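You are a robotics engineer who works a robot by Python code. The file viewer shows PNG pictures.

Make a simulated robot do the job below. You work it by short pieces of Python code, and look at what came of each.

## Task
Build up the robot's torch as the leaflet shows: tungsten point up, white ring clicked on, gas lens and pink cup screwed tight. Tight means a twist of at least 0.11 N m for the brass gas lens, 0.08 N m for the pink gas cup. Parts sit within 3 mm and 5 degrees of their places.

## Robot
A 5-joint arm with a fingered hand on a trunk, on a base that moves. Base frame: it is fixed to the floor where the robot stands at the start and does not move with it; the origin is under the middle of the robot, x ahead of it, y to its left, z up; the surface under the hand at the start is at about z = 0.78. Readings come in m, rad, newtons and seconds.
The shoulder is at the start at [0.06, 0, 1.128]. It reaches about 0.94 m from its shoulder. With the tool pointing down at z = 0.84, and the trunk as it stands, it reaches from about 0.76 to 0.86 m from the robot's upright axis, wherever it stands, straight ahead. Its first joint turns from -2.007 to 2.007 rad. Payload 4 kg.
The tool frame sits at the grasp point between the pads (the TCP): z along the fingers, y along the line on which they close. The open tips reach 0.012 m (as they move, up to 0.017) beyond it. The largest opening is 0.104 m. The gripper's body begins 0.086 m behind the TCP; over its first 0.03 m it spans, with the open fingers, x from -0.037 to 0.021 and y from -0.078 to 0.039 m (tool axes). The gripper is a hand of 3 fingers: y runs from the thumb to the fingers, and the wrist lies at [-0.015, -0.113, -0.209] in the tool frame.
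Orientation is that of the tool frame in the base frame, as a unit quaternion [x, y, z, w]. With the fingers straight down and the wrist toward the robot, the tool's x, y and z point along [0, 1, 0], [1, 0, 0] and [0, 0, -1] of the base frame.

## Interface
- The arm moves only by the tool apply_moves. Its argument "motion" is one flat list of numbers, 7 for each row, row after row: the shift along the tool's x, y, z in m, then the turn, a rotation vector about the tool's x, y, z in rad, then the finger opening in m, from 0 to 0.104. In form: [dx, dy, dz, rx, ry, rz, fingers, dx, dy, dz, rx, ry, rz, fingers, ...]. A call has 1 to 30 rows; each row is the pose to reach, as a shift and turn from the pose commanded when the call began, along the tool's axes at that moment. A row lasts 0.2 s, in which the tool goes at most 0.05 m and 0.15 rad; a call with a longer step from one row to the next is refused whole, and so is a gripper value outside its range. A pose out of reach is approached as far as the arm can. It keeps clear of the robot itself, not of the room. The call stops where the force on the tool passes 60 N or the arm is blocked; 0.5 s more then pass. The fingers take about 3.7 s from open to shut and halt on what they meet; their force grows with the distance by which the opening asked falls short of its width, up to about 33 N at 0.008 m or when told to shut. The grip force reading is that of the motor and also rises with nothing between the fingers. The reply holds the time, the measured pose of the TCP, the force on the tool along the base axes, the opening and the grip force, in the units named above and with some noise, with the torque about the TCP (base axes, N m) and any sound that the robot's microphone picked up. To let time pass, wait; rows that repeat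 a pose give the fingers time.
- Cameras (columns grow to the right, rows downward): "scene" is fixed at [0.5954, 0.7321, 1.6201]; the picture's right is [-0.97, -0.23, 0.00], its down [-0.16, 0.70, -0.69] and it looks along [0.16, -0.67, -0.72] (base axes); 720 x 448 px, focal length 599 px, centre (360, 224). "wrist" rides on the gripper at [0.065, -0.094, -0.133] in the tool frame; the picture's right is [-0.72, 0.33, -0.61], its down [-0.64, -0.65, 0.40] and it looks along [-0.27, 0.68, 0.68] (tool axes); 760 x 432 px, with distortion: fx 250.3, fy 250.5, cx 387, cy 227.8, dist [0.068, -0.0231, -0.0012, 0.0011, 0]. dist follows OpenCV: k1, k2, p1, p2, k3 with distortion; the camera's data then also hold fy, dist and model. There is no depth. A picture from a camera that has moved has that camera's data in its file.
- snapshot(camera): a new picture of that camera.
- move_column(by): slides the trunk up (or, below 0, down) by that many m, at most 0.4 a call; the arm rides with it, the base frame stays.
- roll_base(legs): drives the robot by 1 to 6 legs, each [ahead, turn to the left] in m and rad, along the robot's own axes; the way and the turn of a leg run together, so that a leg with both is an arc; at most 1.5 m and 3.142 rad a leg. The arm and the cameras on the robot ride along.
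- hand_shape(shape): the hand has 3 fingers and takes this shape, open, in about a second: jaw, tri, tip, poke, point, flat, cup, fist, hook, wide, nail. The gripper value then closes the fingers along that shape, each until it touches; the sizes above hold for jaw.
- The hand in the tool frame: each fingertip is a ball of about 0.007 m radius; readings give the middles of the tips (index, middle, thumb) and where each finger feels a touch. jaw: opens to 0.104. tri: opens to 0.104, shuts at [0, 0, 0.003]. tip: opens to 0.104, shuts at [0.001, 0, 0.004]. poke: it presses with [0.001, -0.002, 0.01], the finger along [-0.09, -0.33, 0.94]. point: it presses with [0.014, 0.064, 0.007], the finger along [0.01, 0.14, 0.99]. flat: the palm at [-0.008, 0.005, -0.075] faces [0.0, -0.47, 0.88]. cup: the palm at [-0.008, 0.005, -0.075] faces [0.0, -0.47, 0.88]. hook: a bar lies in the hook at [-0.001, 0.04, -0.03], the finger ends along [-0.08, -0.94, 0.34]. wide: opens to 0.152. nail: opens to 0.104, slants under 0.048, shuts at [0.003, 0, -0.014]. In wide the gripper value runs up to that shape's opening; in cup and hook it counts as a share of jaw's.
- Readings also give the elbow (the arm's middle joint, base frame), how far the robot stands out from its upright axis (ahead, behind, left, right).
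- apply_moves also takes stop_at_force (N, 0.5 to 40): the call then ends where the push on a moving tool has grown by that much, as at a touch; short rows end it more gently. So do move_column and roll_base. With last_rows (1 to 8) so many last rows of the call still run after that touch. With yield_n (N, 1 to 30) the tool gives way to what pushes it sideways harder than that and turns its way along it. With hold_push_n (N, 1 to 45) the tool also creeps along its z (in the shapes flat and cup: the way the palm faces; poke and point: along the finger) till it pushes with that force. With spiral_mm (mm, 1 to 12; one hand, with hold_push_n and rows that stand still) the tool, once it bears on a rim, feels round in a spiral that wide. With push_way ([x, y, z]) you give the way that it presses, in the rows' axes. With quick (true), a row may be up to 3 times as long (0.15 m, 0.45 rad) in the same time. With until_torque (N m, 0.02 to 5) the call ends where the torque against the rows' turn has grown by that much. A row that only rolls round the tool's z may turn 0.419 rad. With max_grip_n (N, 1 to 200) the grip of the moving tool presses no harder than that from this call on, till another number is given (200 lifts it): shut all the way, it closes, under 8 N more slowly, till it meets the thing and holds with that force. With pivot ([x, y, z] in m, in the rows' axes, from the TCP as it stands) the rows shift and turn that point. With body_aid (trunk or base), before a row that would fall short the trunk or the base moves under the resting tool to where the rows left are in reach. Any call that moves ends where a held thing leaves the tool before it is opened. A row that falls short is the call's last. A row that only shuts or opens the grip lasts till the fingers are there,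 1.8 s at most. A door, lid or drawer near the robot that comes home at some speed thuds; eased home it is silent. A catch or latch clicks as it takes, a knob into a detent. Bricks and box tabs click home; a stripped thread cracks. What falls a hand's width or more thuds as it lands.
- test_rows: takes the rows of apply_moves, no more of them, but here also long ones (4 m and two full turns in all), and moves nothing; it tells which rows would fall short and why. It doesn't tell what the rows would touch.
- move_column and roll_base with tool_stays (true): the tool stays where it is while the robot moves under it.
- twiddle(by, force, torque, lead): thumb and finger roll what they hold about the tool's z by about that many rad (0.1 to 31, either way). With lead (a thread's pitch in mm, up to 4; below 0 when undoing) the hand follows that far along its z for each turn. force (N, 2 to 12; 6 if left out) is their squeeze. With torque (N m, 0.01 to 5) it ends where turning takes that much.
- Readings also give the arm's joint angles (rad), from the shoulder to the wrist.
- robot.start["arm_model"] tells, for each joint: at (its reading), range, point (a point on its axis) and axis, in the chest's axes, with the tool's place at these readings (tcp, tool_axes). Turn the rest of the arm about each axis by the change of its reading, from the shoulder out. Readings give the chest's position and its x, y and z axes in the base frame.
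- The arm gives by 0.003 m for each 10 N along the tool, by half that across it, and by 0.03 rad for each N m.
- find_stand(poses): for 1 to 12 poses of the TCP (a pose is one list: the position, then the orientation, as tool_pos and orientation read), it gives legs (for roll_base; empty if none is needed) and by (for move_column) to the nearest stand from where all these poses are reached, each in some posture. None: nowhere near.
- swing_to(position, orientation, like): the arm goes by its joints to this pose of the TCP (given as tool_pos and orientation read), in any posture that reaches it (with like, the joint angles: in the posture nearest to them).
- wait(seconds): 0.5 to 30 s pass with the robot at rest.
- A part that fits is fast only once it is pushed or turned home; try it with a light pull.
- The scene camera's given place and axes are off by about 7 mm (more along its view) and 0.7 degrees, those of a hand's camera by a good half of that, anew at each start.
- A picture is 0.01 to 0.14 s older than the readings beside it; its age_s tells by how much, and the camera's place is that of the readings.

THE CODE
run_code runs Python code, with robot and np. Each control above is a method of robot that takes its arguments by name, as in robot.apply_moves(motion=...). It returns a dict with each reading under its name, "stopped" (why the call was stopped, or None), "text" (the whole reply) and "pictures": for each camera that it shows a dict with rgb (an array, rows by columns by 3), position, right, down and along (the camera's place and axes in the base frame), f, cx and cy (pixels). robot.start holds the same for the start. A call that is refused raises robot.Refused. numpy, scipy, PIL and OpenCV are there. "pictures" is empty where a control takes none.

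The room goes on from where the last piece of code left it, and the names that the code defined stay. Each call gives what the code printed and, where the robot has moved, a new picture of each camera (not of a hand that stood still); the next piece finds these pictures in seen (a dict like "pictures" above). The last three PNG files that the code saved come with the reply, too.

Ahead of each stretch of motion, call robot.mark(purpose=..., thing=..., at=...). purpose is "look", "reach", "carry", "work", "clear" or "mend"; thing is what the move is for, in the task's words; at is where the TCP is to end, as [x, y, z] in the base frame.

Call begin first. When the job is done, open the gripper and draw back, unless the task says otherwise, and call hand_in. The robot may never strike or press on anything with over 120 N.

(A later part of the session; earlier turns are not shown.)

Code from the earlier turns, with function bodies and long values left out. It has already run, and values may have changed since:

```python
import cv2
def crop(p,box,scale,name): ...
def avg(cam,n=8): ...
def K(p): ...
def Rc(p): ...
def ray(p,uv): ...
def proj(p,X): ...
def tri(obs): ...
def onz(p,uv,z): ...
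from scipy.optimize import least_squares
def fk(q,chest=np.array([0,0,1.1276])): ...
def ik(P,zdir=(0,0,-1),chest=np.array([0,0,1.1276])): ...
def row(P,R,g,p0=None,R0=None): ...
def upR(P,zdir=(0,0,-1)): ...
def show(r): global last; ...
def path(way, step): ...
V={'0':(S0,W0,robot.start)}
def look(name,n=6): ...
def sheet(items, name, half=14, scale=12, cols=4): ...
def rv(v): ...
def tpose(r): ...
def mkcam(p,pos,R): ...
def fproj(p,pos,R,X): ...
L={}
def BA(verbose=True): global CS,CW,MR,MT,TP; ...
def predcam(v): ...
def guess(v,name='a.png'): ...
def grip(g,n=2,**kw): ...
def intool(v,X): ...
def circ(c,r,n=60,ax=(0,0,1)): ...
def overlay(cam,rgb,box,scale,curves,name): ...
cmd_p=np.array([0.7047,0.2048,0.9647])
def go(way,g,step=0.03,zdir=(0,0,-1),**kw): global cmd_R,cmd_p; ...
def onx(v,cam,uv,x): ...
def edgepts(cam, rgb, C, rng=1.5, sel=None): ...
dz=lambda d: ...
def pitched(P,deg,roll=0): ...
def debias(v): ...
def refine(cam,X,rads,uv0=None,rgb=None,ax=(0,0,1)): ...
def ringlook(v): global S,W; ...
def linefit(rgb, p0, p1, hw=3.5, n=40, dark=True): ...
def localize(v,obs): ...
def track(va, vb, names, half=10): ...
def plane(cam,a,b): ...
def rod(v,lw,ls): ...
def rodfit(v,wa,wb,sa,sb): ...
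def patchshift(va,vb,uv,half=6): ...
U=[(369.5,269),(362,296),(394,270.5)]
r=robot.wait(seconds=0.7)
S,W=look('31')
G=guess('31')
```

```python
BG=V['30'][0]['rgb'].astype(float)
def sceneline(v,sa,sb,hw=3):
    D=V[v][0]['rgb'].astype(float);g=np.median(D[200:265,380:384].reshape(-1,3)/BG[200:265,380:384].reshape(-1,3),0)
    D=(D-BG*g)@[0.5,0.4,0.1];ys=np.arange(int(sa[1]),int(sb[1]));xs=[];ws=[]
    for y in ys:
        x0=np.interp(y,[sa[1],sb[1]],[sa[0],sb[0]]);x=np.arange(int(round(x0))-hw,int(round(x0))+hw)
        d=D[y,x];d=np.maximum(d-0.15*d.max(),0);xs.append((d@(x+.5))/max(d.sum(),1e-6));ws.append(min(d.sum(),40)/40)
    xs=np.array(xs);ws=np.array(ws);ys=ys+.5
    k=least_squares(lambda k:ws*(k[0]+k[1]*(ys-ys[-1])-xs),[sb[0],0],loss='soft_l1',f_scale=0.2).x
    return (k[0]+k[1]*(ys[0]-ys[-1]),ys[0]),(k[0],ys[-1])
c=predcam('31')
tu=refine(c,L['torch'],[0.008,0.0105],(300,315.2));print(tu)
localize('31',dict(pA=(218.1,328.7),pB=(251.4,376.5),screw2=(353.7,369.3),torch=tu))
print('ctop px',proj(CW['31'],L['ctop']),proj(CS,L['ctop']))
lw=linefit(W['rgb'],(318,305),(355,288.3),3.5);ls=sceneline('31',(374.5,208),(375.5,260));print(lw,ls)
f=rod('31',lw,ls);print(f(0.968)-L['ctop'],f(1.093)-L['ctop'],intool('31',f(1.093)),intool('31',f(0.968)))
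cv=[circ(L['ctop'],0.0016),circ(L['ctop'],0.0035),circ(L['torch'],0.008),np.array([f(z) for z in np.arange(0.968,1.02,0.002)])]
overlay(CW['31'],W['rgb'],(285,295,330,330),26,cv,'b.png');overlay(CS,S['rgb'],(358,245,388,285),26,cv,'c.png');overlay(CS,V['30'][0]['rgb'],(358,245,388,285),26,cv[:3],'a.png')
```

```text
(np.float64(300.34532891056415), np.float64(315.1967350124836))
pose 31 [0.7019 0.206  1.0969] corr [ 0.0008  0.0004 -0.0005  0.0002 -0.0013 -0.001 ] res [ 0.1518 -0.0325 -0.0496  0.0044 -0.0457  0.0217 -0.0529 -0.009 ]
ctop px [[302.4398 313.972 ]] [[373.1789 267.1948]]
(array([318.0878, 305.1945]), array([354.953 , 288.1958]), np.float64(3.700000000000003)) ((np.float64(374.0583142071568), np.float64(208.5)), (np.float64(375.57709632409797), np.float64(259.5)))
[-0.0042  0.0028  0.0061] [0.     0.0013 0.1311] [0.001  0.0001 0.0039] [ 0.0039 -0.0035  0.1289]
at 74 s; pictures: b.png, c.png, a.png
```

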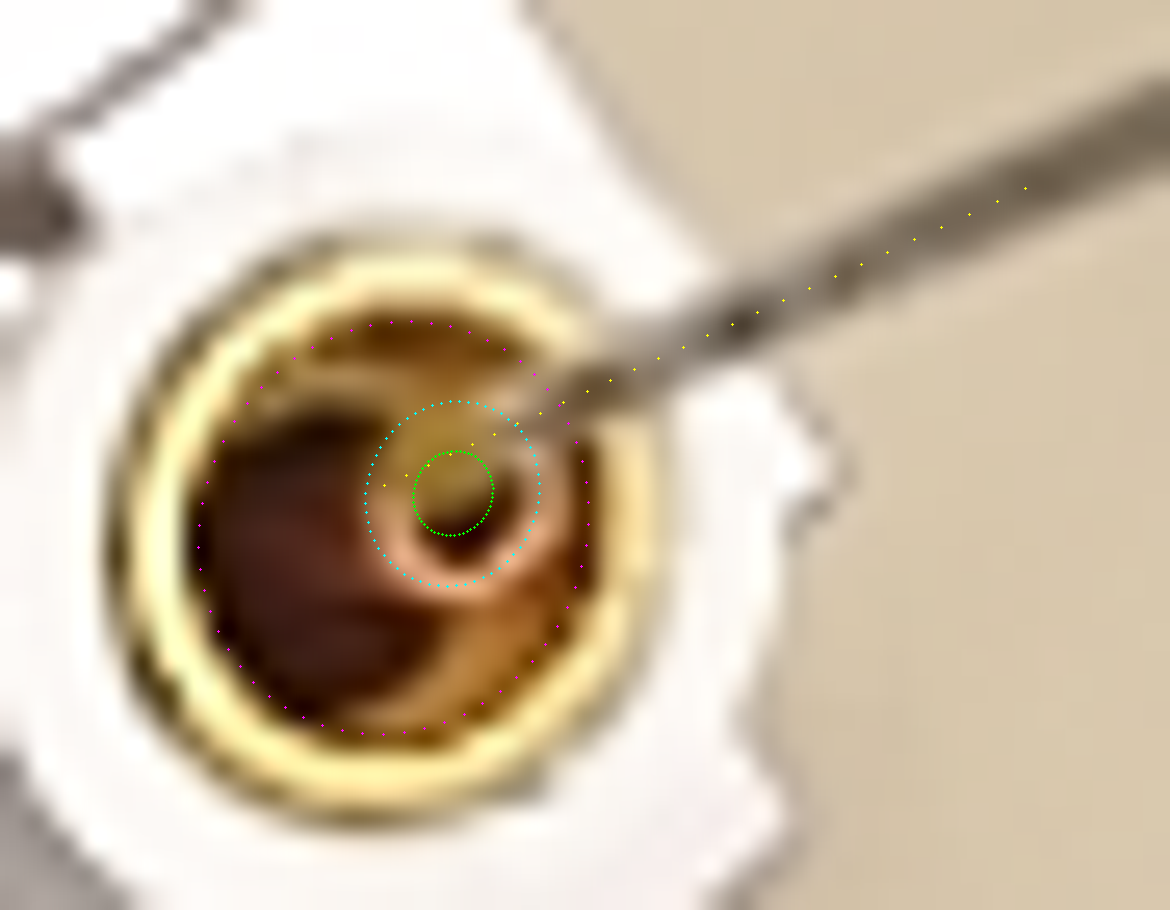

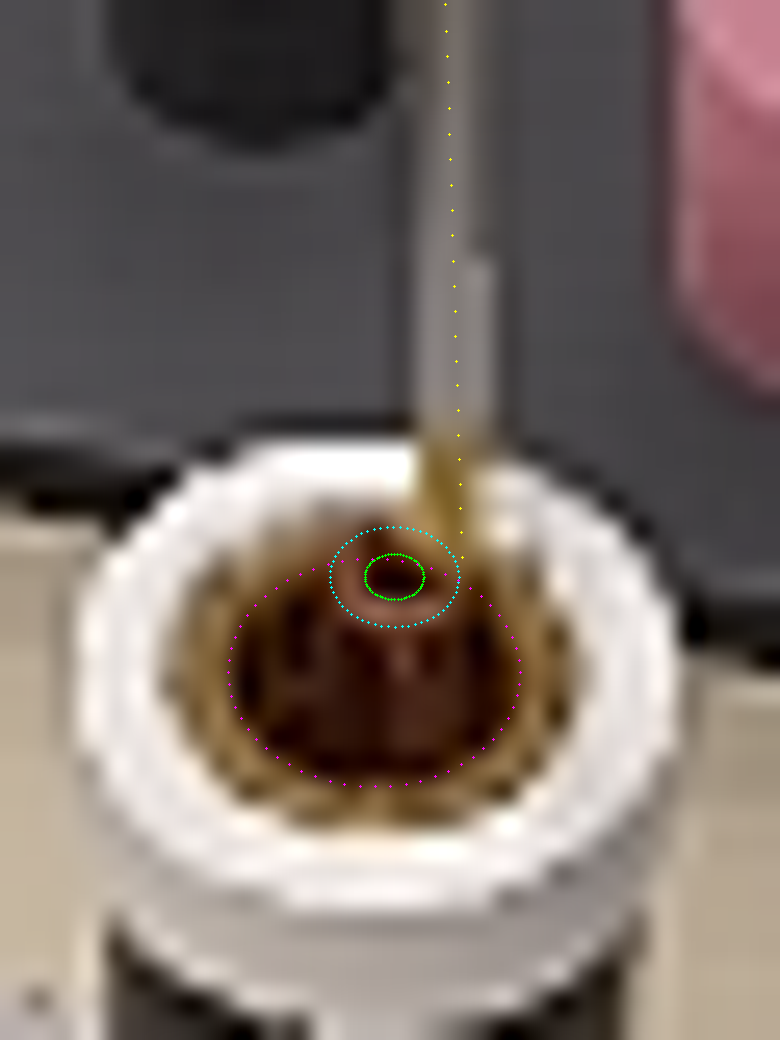

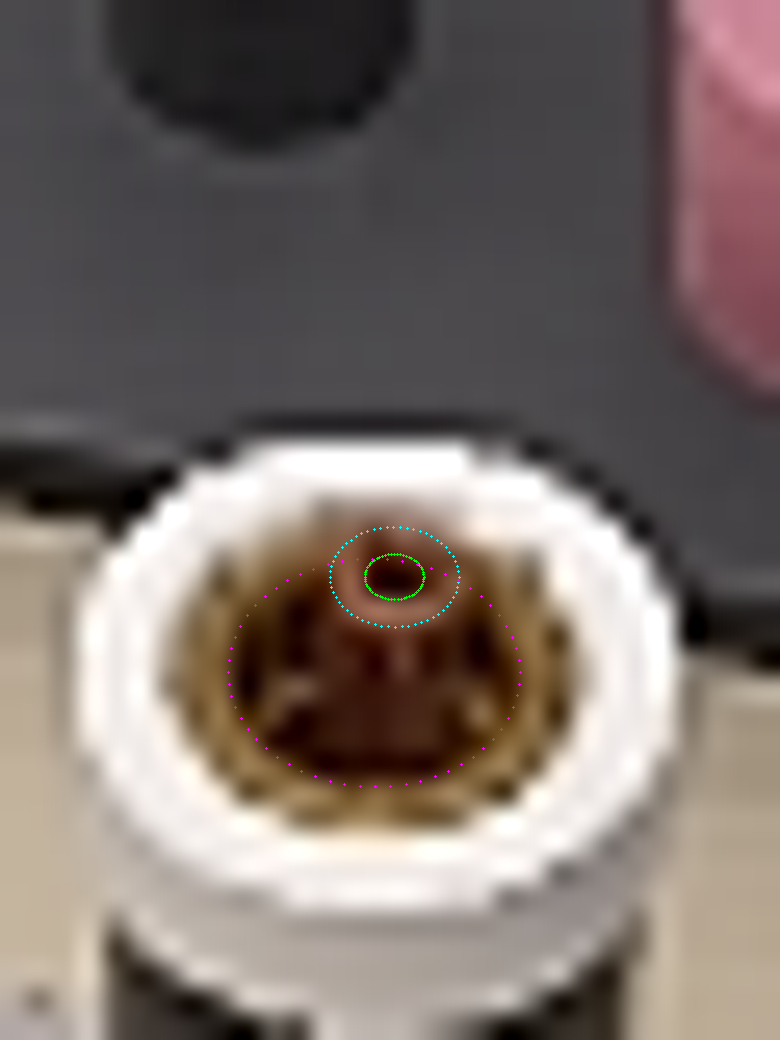

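```python
r=go(cmd_p+[0.0036,-0.003,-0.006],0.0,step=0.003)
r=robot.wait(seconds=0.5)
H=L['ctop']+[0.0001,-0.0004,0]
def rodlook(v):
    global S,W,f
    S,W=look(v,8)
    localize(v,track('31',v,['pA','pB','screw2','torch'],14))
    p,R=TP[v];a=p+R@[0.001,0.0001,0.0039];b=p+R@[0.0039,-0.0035,0.126]
    lw=linefit(W['rgb'],(320,304.3),(355,288.2),3.5);u=proj(CS,[a+(b-a)*0.1,b]);ls=sceneline(v,u[0],(u[1][0],260));print(lw,ls)
    f=rod(v,lw,ls);ze=b[2];print('end-hole',f(ze)-H,'in tool',intool(v,f(a[2])),intool(v,f(ze)))
    cv=[circ(H,0.0016),circ(H,0.0035),circ(L['torch'],0.008),np.array([f(z) for z in np.arange(ze,1.02,0.002)])]
    u=proj(CW[v],H)[0].astype(int)
    overlay(CW[v],W['rgb'],(u[0]-18,u[1]-19,u[0]+27,u[1]+16),26,cv,'b.png');overlay(CS,S['rgb'],(358,245,388,285),26,cv,'c.png')
rodlook('32')
```

```text
time_s: 75.4 | tool_pos: [0.7064, 0.2027, 1.091] | wrist_force: [-0.4, 0.2, 0.1] | ft_torque: [-0.03, 0.02, 0.02] | finger_gap: 0.0007 | grip_force: 2.5 | shape: tip | fingertips: [[0.0008, 0.0063, 0.0037], [-0.0082, -0.0039, -0.0509], [0.0009, -0.0079, 0.003]] | touch: [[0.0007, 0.0018, 0.0042], -, [0.0012, -0.0023, 0.0027]] | joint angles: [-0.281, 0.586, 0.0, 1.344, 0.0, 0.569, 0.0] | joints allow a turn about the tool's z of: [0.0, 0.0] | chest position: [-0.0, 0.0003, 1.129]
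   z axis [-0.0028 -0.0004 -1.    ] yaw 16.01 cmd [0.7066 0.202  1.091 ] stopped None
pose 32 [0.7064 0.2023 1.0909] corr [ 0.     -0.0004 -0.0001 -0.0004 -0.0012  0.0001] res [ 0.0502  0.0146 -0.0499 -0.0508  0.0615 -0.0142 -0.0314  0.05  ]
(array([320.1146, 304.5491]), array([355.0612, 288.3329]), np.float64(3.6000000000000036)) ((np.float64(372.31762318825423), np.float64(209.5)), (np.float64(373.38006491867577), np.float64(259.5)))
end-hole [-0.0004 -0.0005  0.003 ] in tool [ 0.002  -0.0015  0.0039] [ 0.0038 -0.0039  0.126 ]
at 76 s; pictures: scene, wrist, b.png, c.png
```

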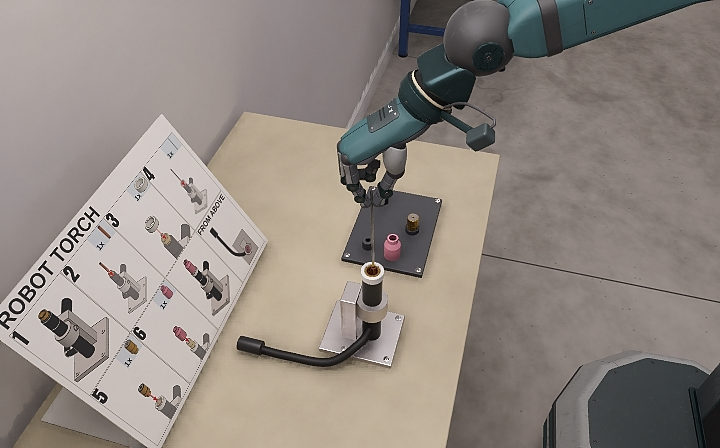

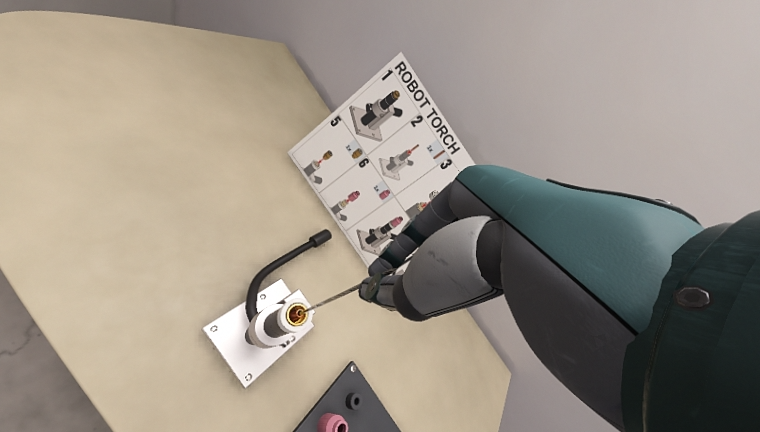

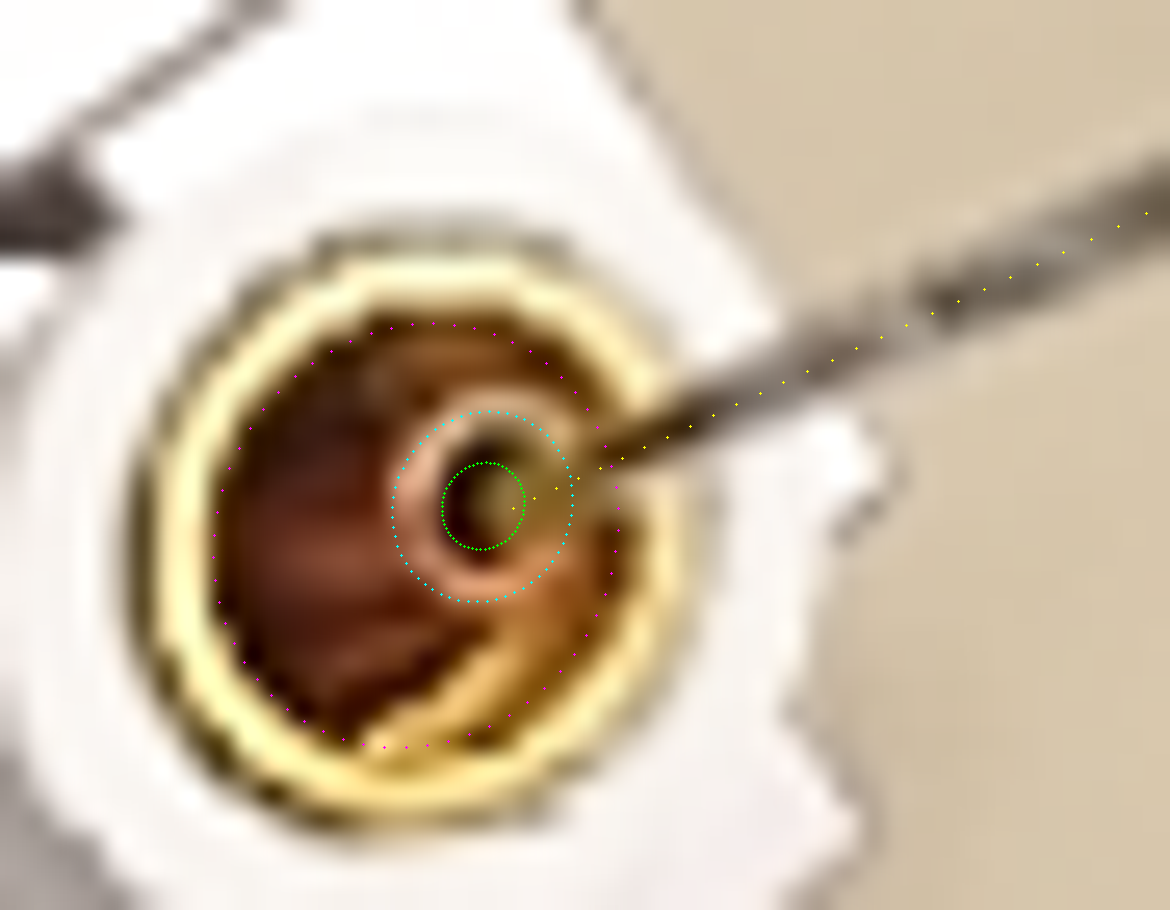

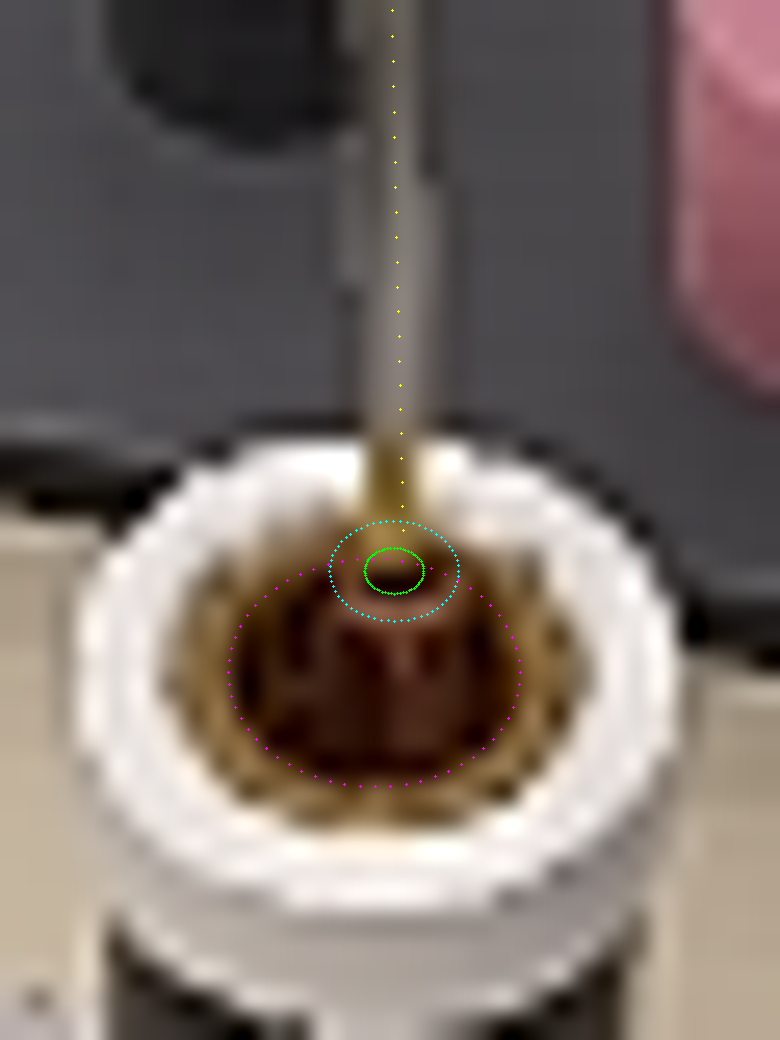

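```python
P=cmd_p+[0.0002,0.0006,-0.001]
r=go([P,P+[0,0,-0.007]],0.0,step=0.0012,stop_at_force=1.5)
rodlook('33')
crop(W,(330,250,420,310),10,'a.png');print(patchshift('32','33',U))
```

```text
time_s: 77.9 | tool_pos: [0.7065, 0.203, 1.0847] | wrist_force: [1.1, 0.0, -0.6] | ft_torque: [0.0, -0.01, 0.01] | finger_gap: 0.0019 | grip_force: 1.6 | shape: tip | fingertips: [[0.0008, 0.0063, 0.0037], [-0.0082, -0.0039, -0.0509], [0.0001, -0.0087, 0.0026]] | touch: [[0.0011, 0.0008, 0.004], -, [0.0006, -0.0006, 0.0035]] | joint angles: [-0.283, 0.592, 0.0, 1.354, 0.0, 0.552, 0.0] | joints allow a turn about the tool's z of: [0.0, 0.0] | chest position: [-0.0, 0.0004, 1.129]
   z axis [-0.0028 -0.0004 -1.    ] yaw 16.01 cmd [0.7068 0.2026 1.083 ] stopped None
pose 33 [0.7063 0.203  1.084 ] corr [-0.0002  0.     -0.0007 -0.0002 -0.0005  0.0005] res [-0.0145  0.1765  0.0238 -0.2367  0.0078  0.0409 -0.0339  0.0224]
(array([320.2884, 304.9269]), array([355.0856, 288.386 ]), np.float64(3.600000000000003)) ((np.float64(372.02450014211587), np.float64(213.5)), (np.float64(373.4561127267655), np.float64(259.5)))
end-hole [-0.0008 -0.0003 -0.0039] in tool [ 0.0019 -0.0012  0.0039] [ 0.0033 -0.0043  0.126 ]
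[ 0.187  -0.4024  0.9074  0.0316  1.864  -0.2201]
at 78 s; pictures: scene, wrist, b.png, c.png, a.png
```

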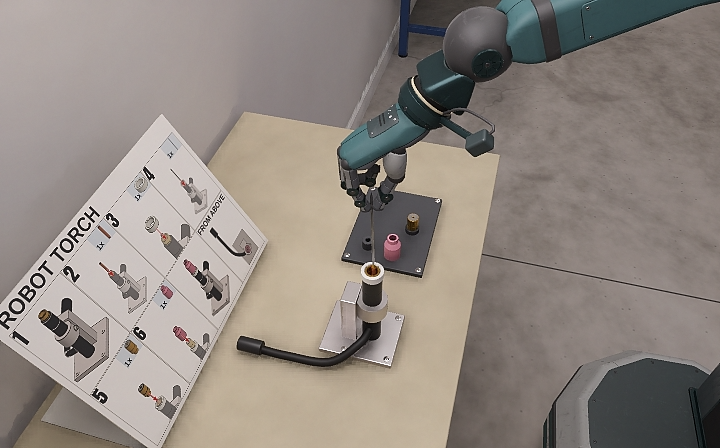

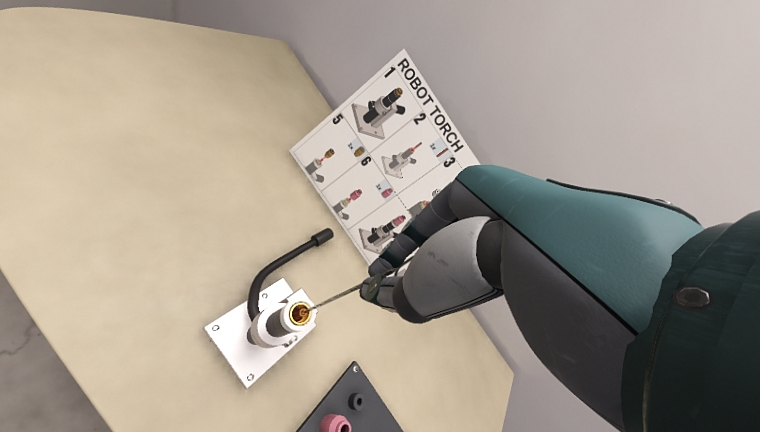

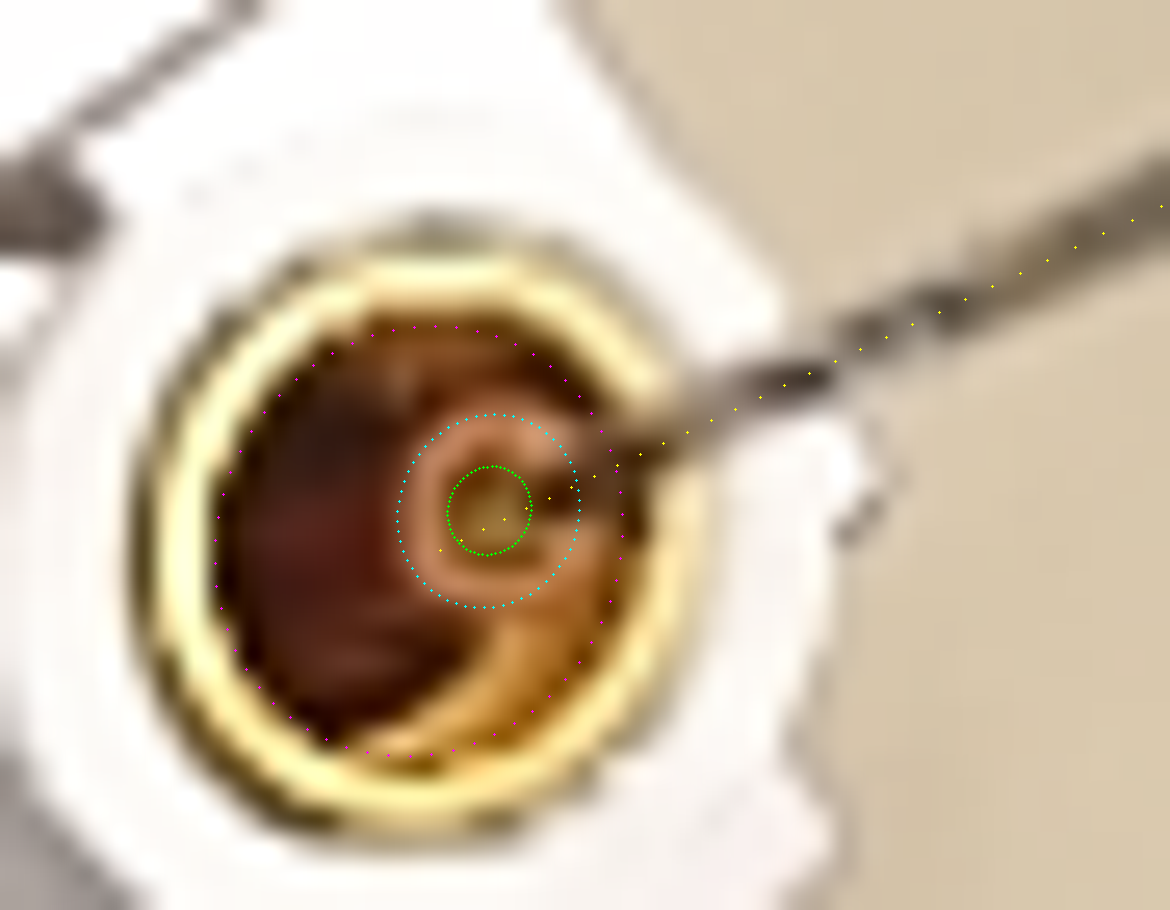

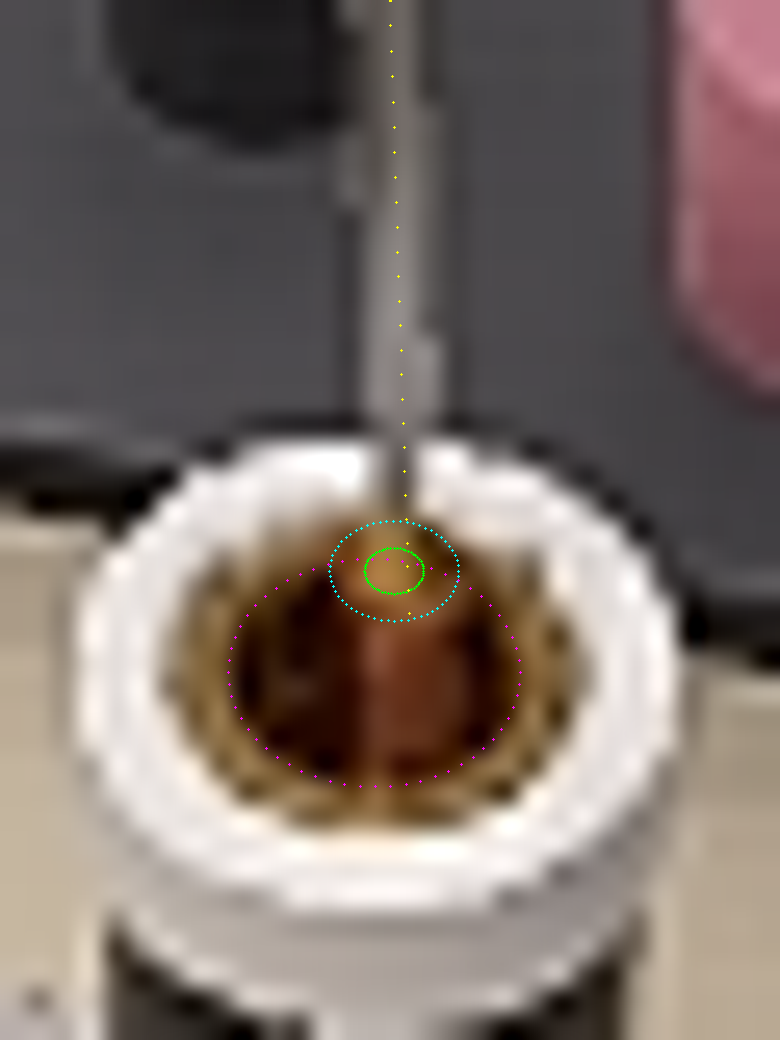

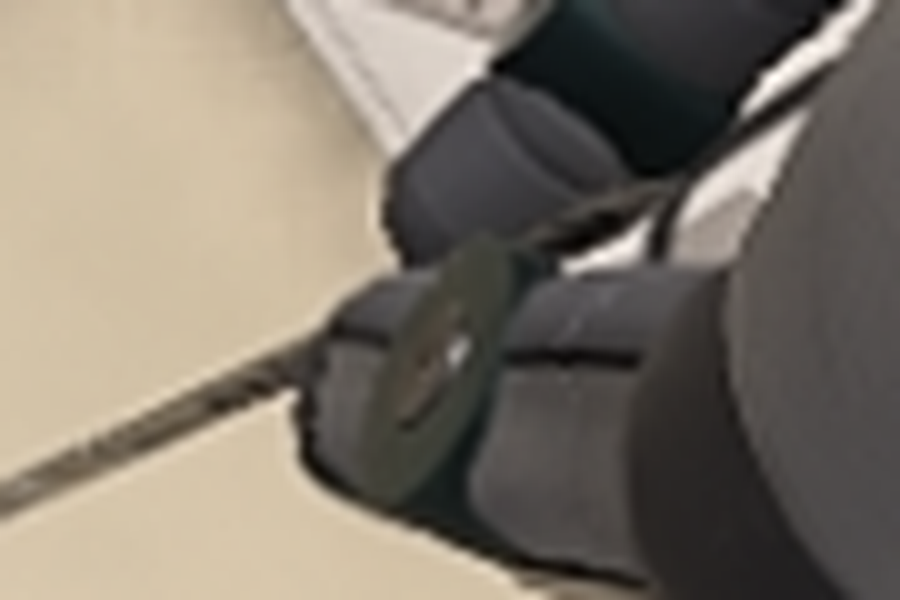

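```python
r=go([[0.7042,0.2037,1.060],[0.7042,0.2037,0.975]],0.0,step=0.005,stop_at_force=1.8)
S,W=look('34')
crop(W,(290,235,420,335),10,'b.png');crop(S,(340,205,410,295),12,'c.png')
```

```text
time_s: 83.7 | tool_pos: [0.704, 0.2052, 0.9851] | wrist_force: [-0.2, 0.3, 0.7] | ft_torque: [-0.02, -0.04, 0.02] | finger_gap: 0.0024 | grip_force: 1.7 | shape: tip | fingertips: [[0.0008, 0.0063, 0.0037], [-0.0082, -0.0039, -0.0509], [0.0001, -0.0087, 0.0026]] | touch: [[0.0009, 0.0011, 0.0039], -, [0.0011, -0.002, 0.0031]] | joint angles: [-0.284, 0.702, 0.0, 1.466, 0.0, 0.33, 0.003] | joints allow a turn about the tool's z of: [0.0, 0.0] | chest position: [0.0001, 0.0004, 1.129] | stopped in row 27: the force on the tool changed by as much as was asked; the commanded pose now lies on the row's line, as far along as the tool got
   z axis [-0.0028 -0.0004 -1.    ] yaw 16.1 cmd [0.7042 0.2037 0.9851] stopped stopped in row 27: the force on the tool changed by as much as was asked; the commanded pose now lies on the row's line, as far along as the tool got
at 84 s; pictures: scene, wrist, b.png, c.png
```

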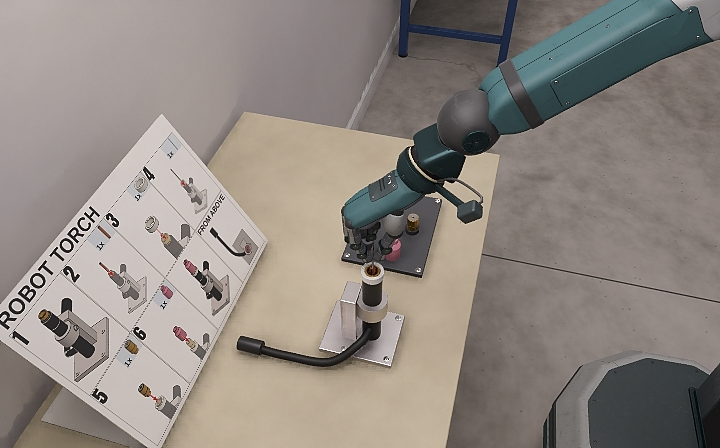

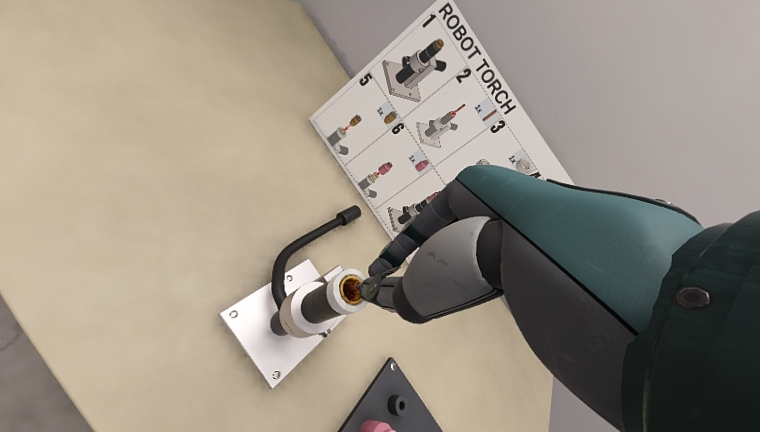

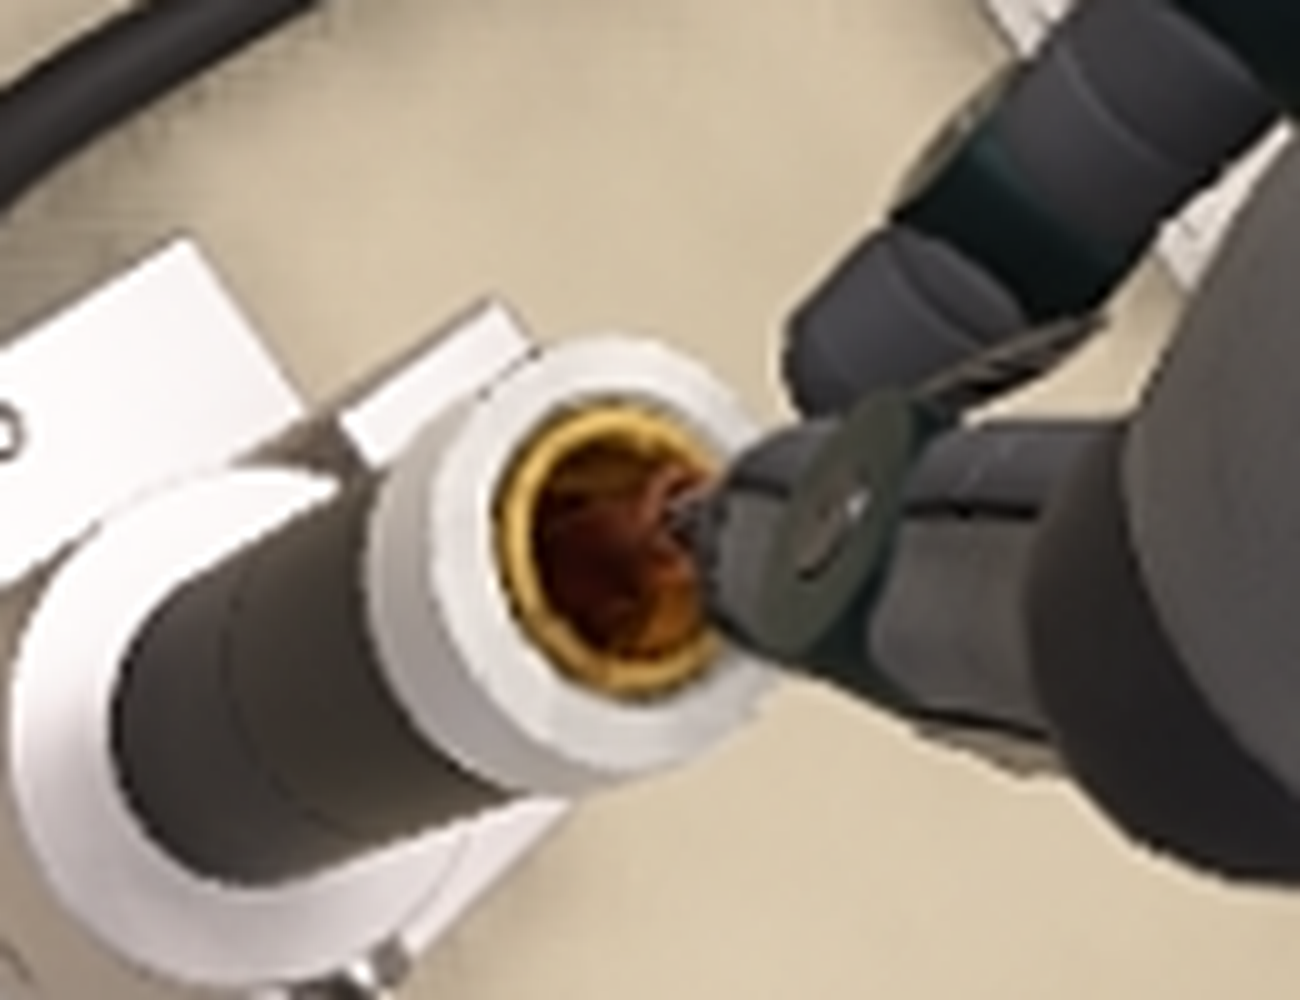

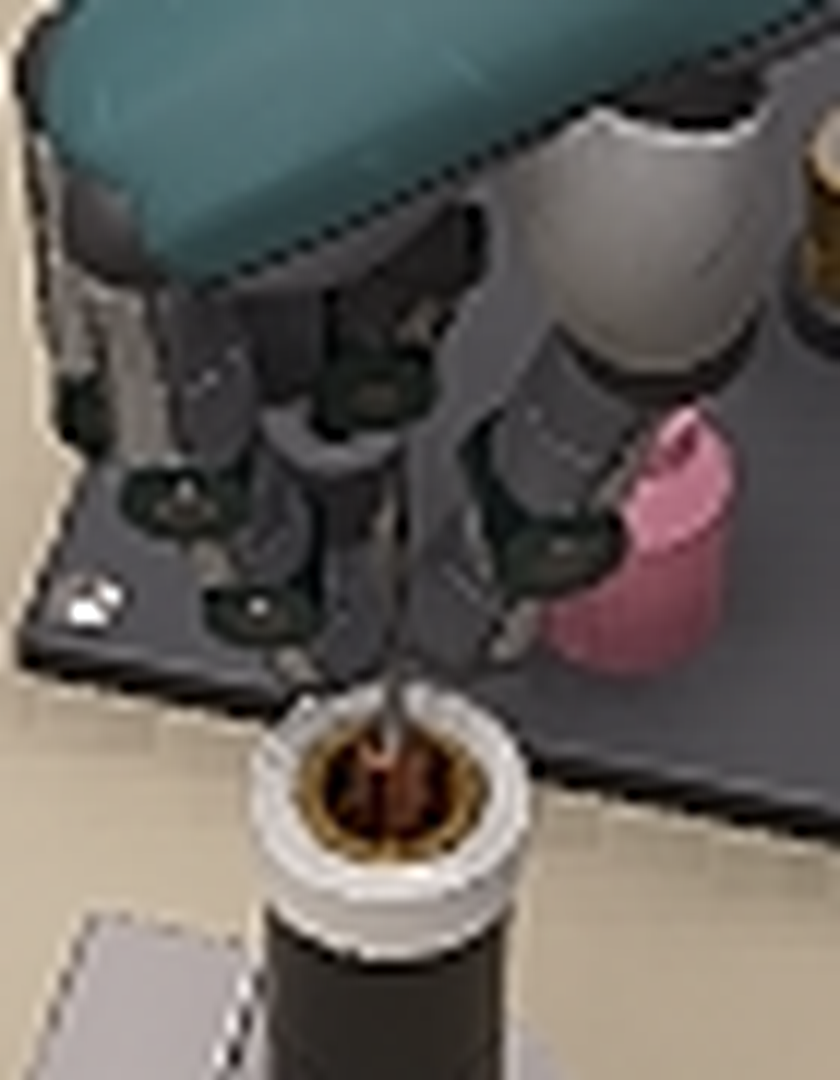

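```python
robot.mark(purpose='clear',thing='tungsten',at=[0.7042,0.2037,1.035])
r=grip(0.022,n=1,max_grip_n=5)
r=go([0.7042,0.2037,1.035],0.032,step=0.02)
S,W=look('35')
G=guess('35');print(G)
crop(W,(290,245,420,335),10,'b.png');crop(S,(345,215,405,290),14,'c.png')
```

```text
time_s: 84.9 | tool_pos: [0.7039, 0.2052, 0.9854] | wrist_force: [0.5, 0.3, 1.1] | mean force: [-0.14, -0.2, -0.24] | ft_torque: [0.0, -0.02, 0.02] | finger_gap: 0.0214 | grip_force: 0.1 | shape: tip | fingertips: [[-0.0004, 0.0173, 0.0039], [-0.0093, -0.0033, -0.048], [-0.0007, -0.0191, 0.0039]] | joint angles: [-0.284, 0.702, 0.0, 1.466, 0.0, 0.33, 0.003] | joints allow a turn about the tool's z of: [0.0, 0.0] | chest position: [-0.0, 0.0004, 1.129]
   z axis [-0.0028 -0.0004 -1.    ] yaw 16.1 cmd [0.7042 0.2037 0.9851] stopped None
time_s: 86.2 | tool_pos: [0.7037, 0.2054, 1.0351] | wrist_force: [0.1, 0.4, -0.5] | ft_torque: [-0.04, 0.03, 0.03] | finger_gap: 0.0315 | grip_force: 0.1 | shape: tip | fingertips: [[0.0002, 0.0229, 0.0037], [-0.0092, -0.0037, -0.0473], [-0.0004, -0.0244, 0.0025]] | joint angles: [-0.284, 0.635, 0.0, 1.428, 0.0, 0.433, 0.002] | joints allow a turn about the tool's z of: [0.0, 0.0] | chest position: [-0.0, 0.0003, 1.129]
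   z axis [-0.0028 -0.0004 -1.    ] yaw 16.01 cmd [0.7042 0.2037 1.035 ] stopped None
{'L1': array([559.5084, 225.3771]), 'collet': array([393.6831, 404.5449]), 'pA': array([225.7015, 322.3824]), 'pB': array([263.8128, 376.2708]), 'pC': array([309.4404, 334.0979]), 'screw2': array([373.8992, 367.5627]), 'torch': array([324.874 , 304.0323]), 'col2': array([395.142, 407.767]), 'ctop': array([328.1858, 302.2625])}
at 86 s; pictures: scene, wrist, a.png, b.png, c.png
```

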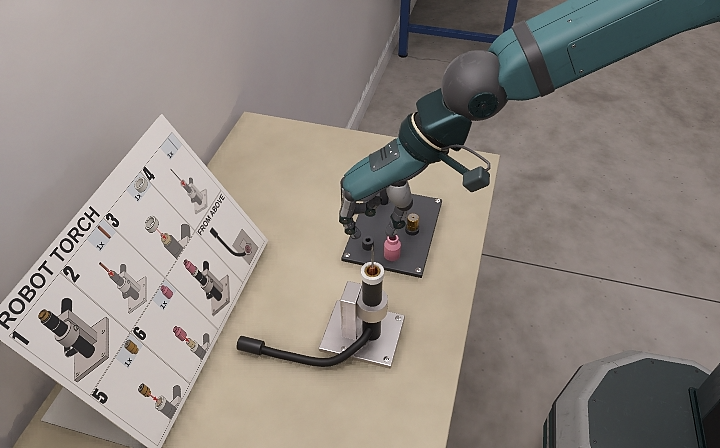

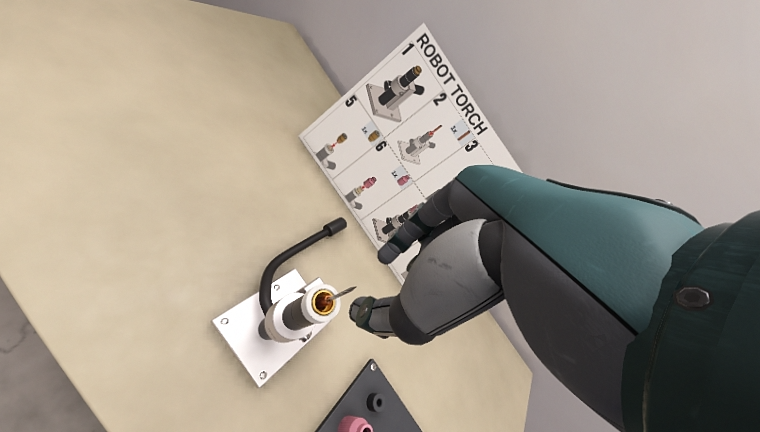

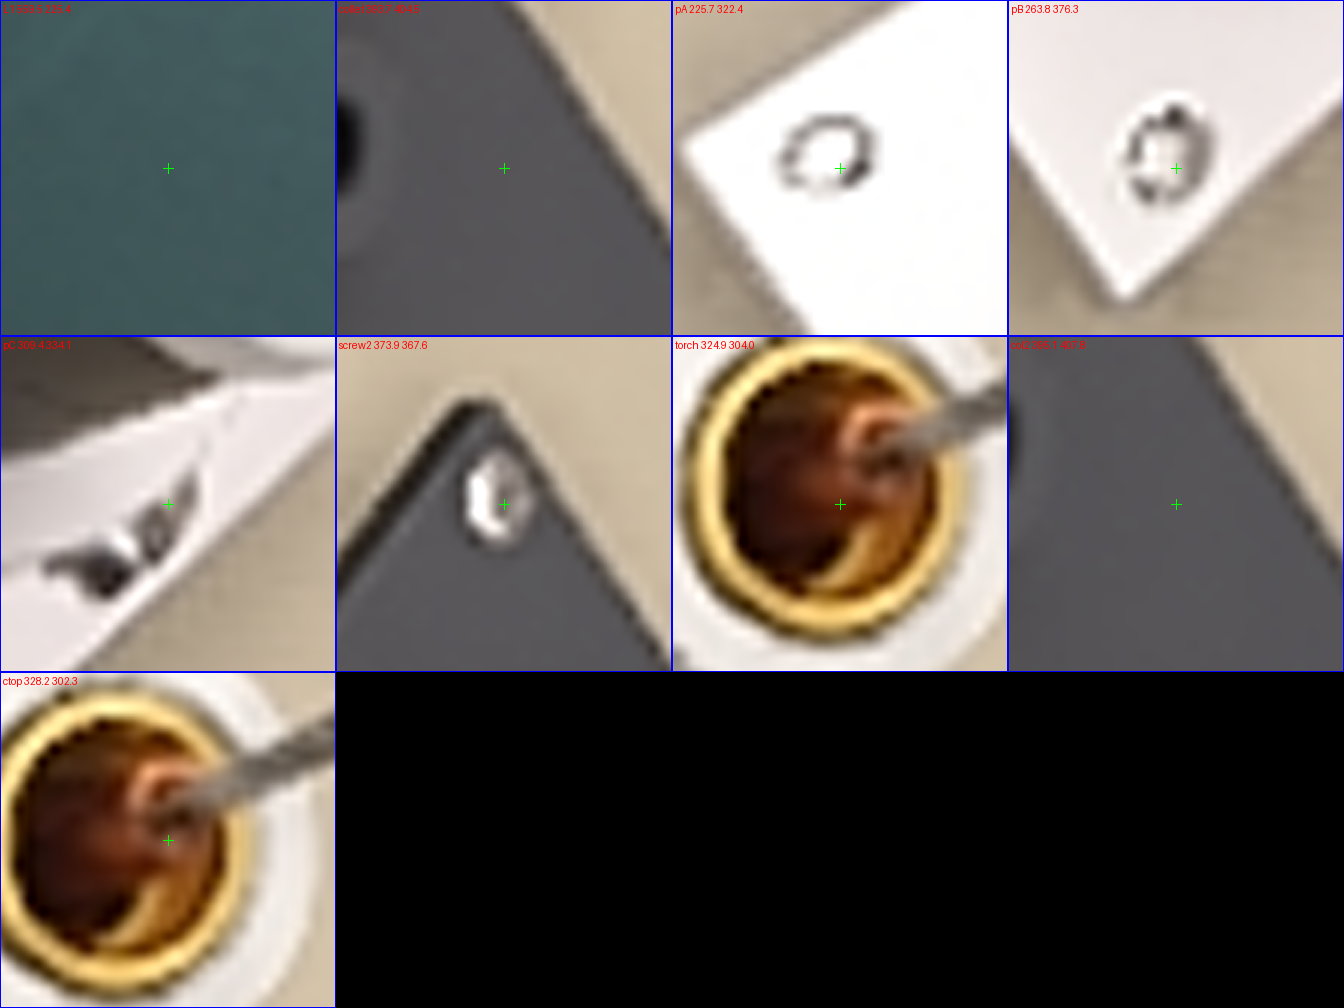

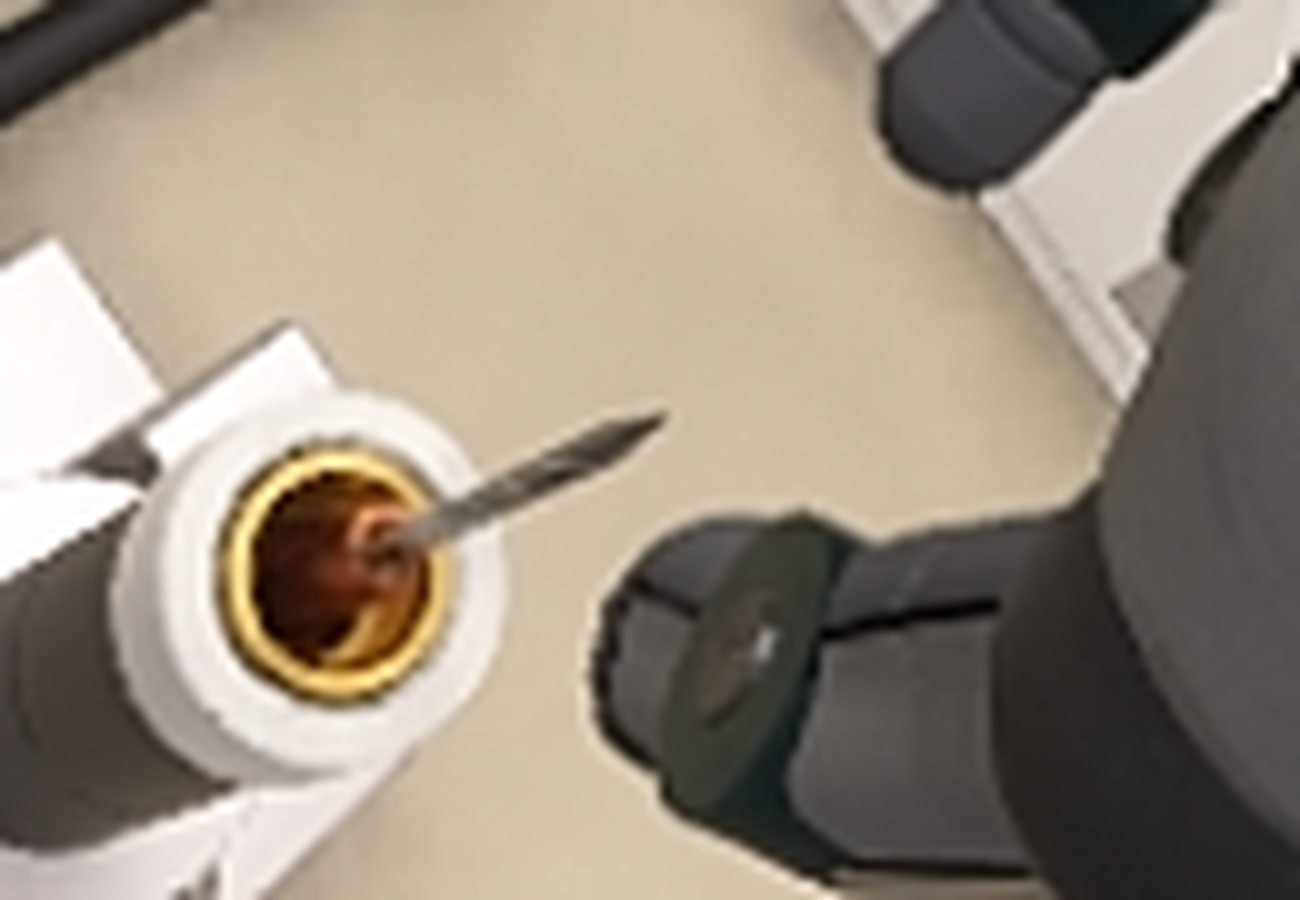

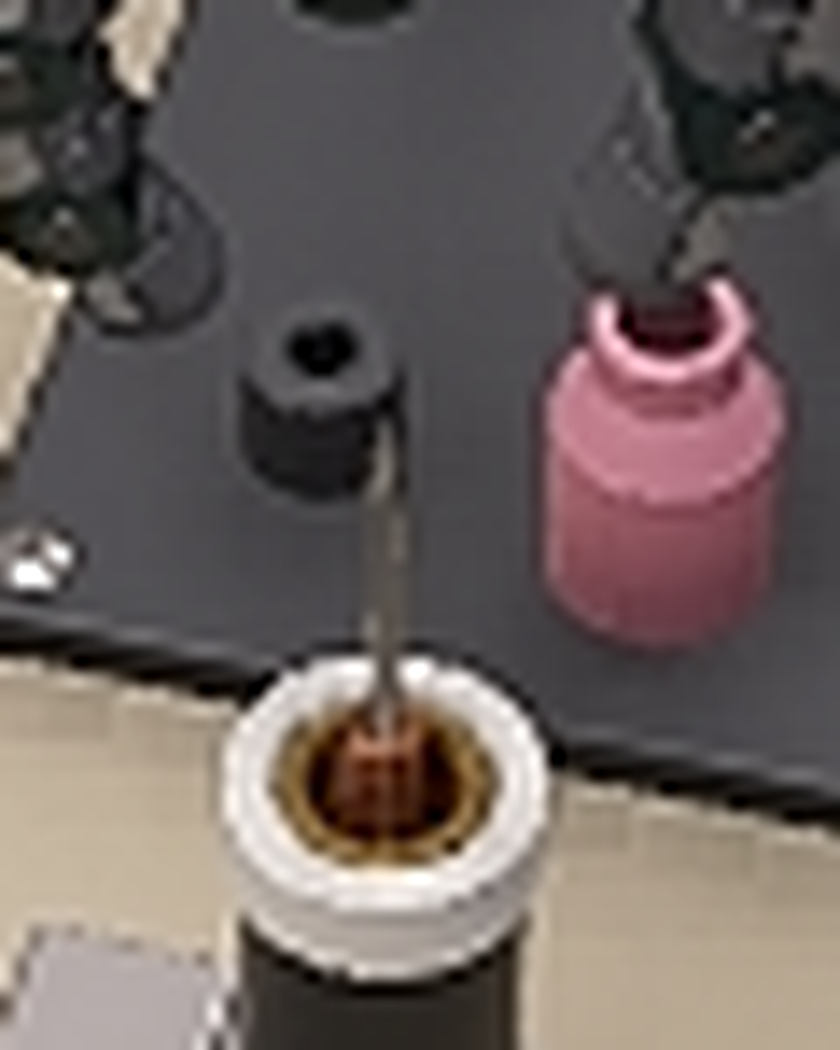

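```python
crop(V['1'][1],(205,0,365,125),9,'a.png');crop(V['6'][1],(270,0,400,100),9,'b.png');crop(V['9'][1],(315,90,460,210),9,'c.png')
```

```text
at 86 s; pictures: a.png, b.png, c.png
```

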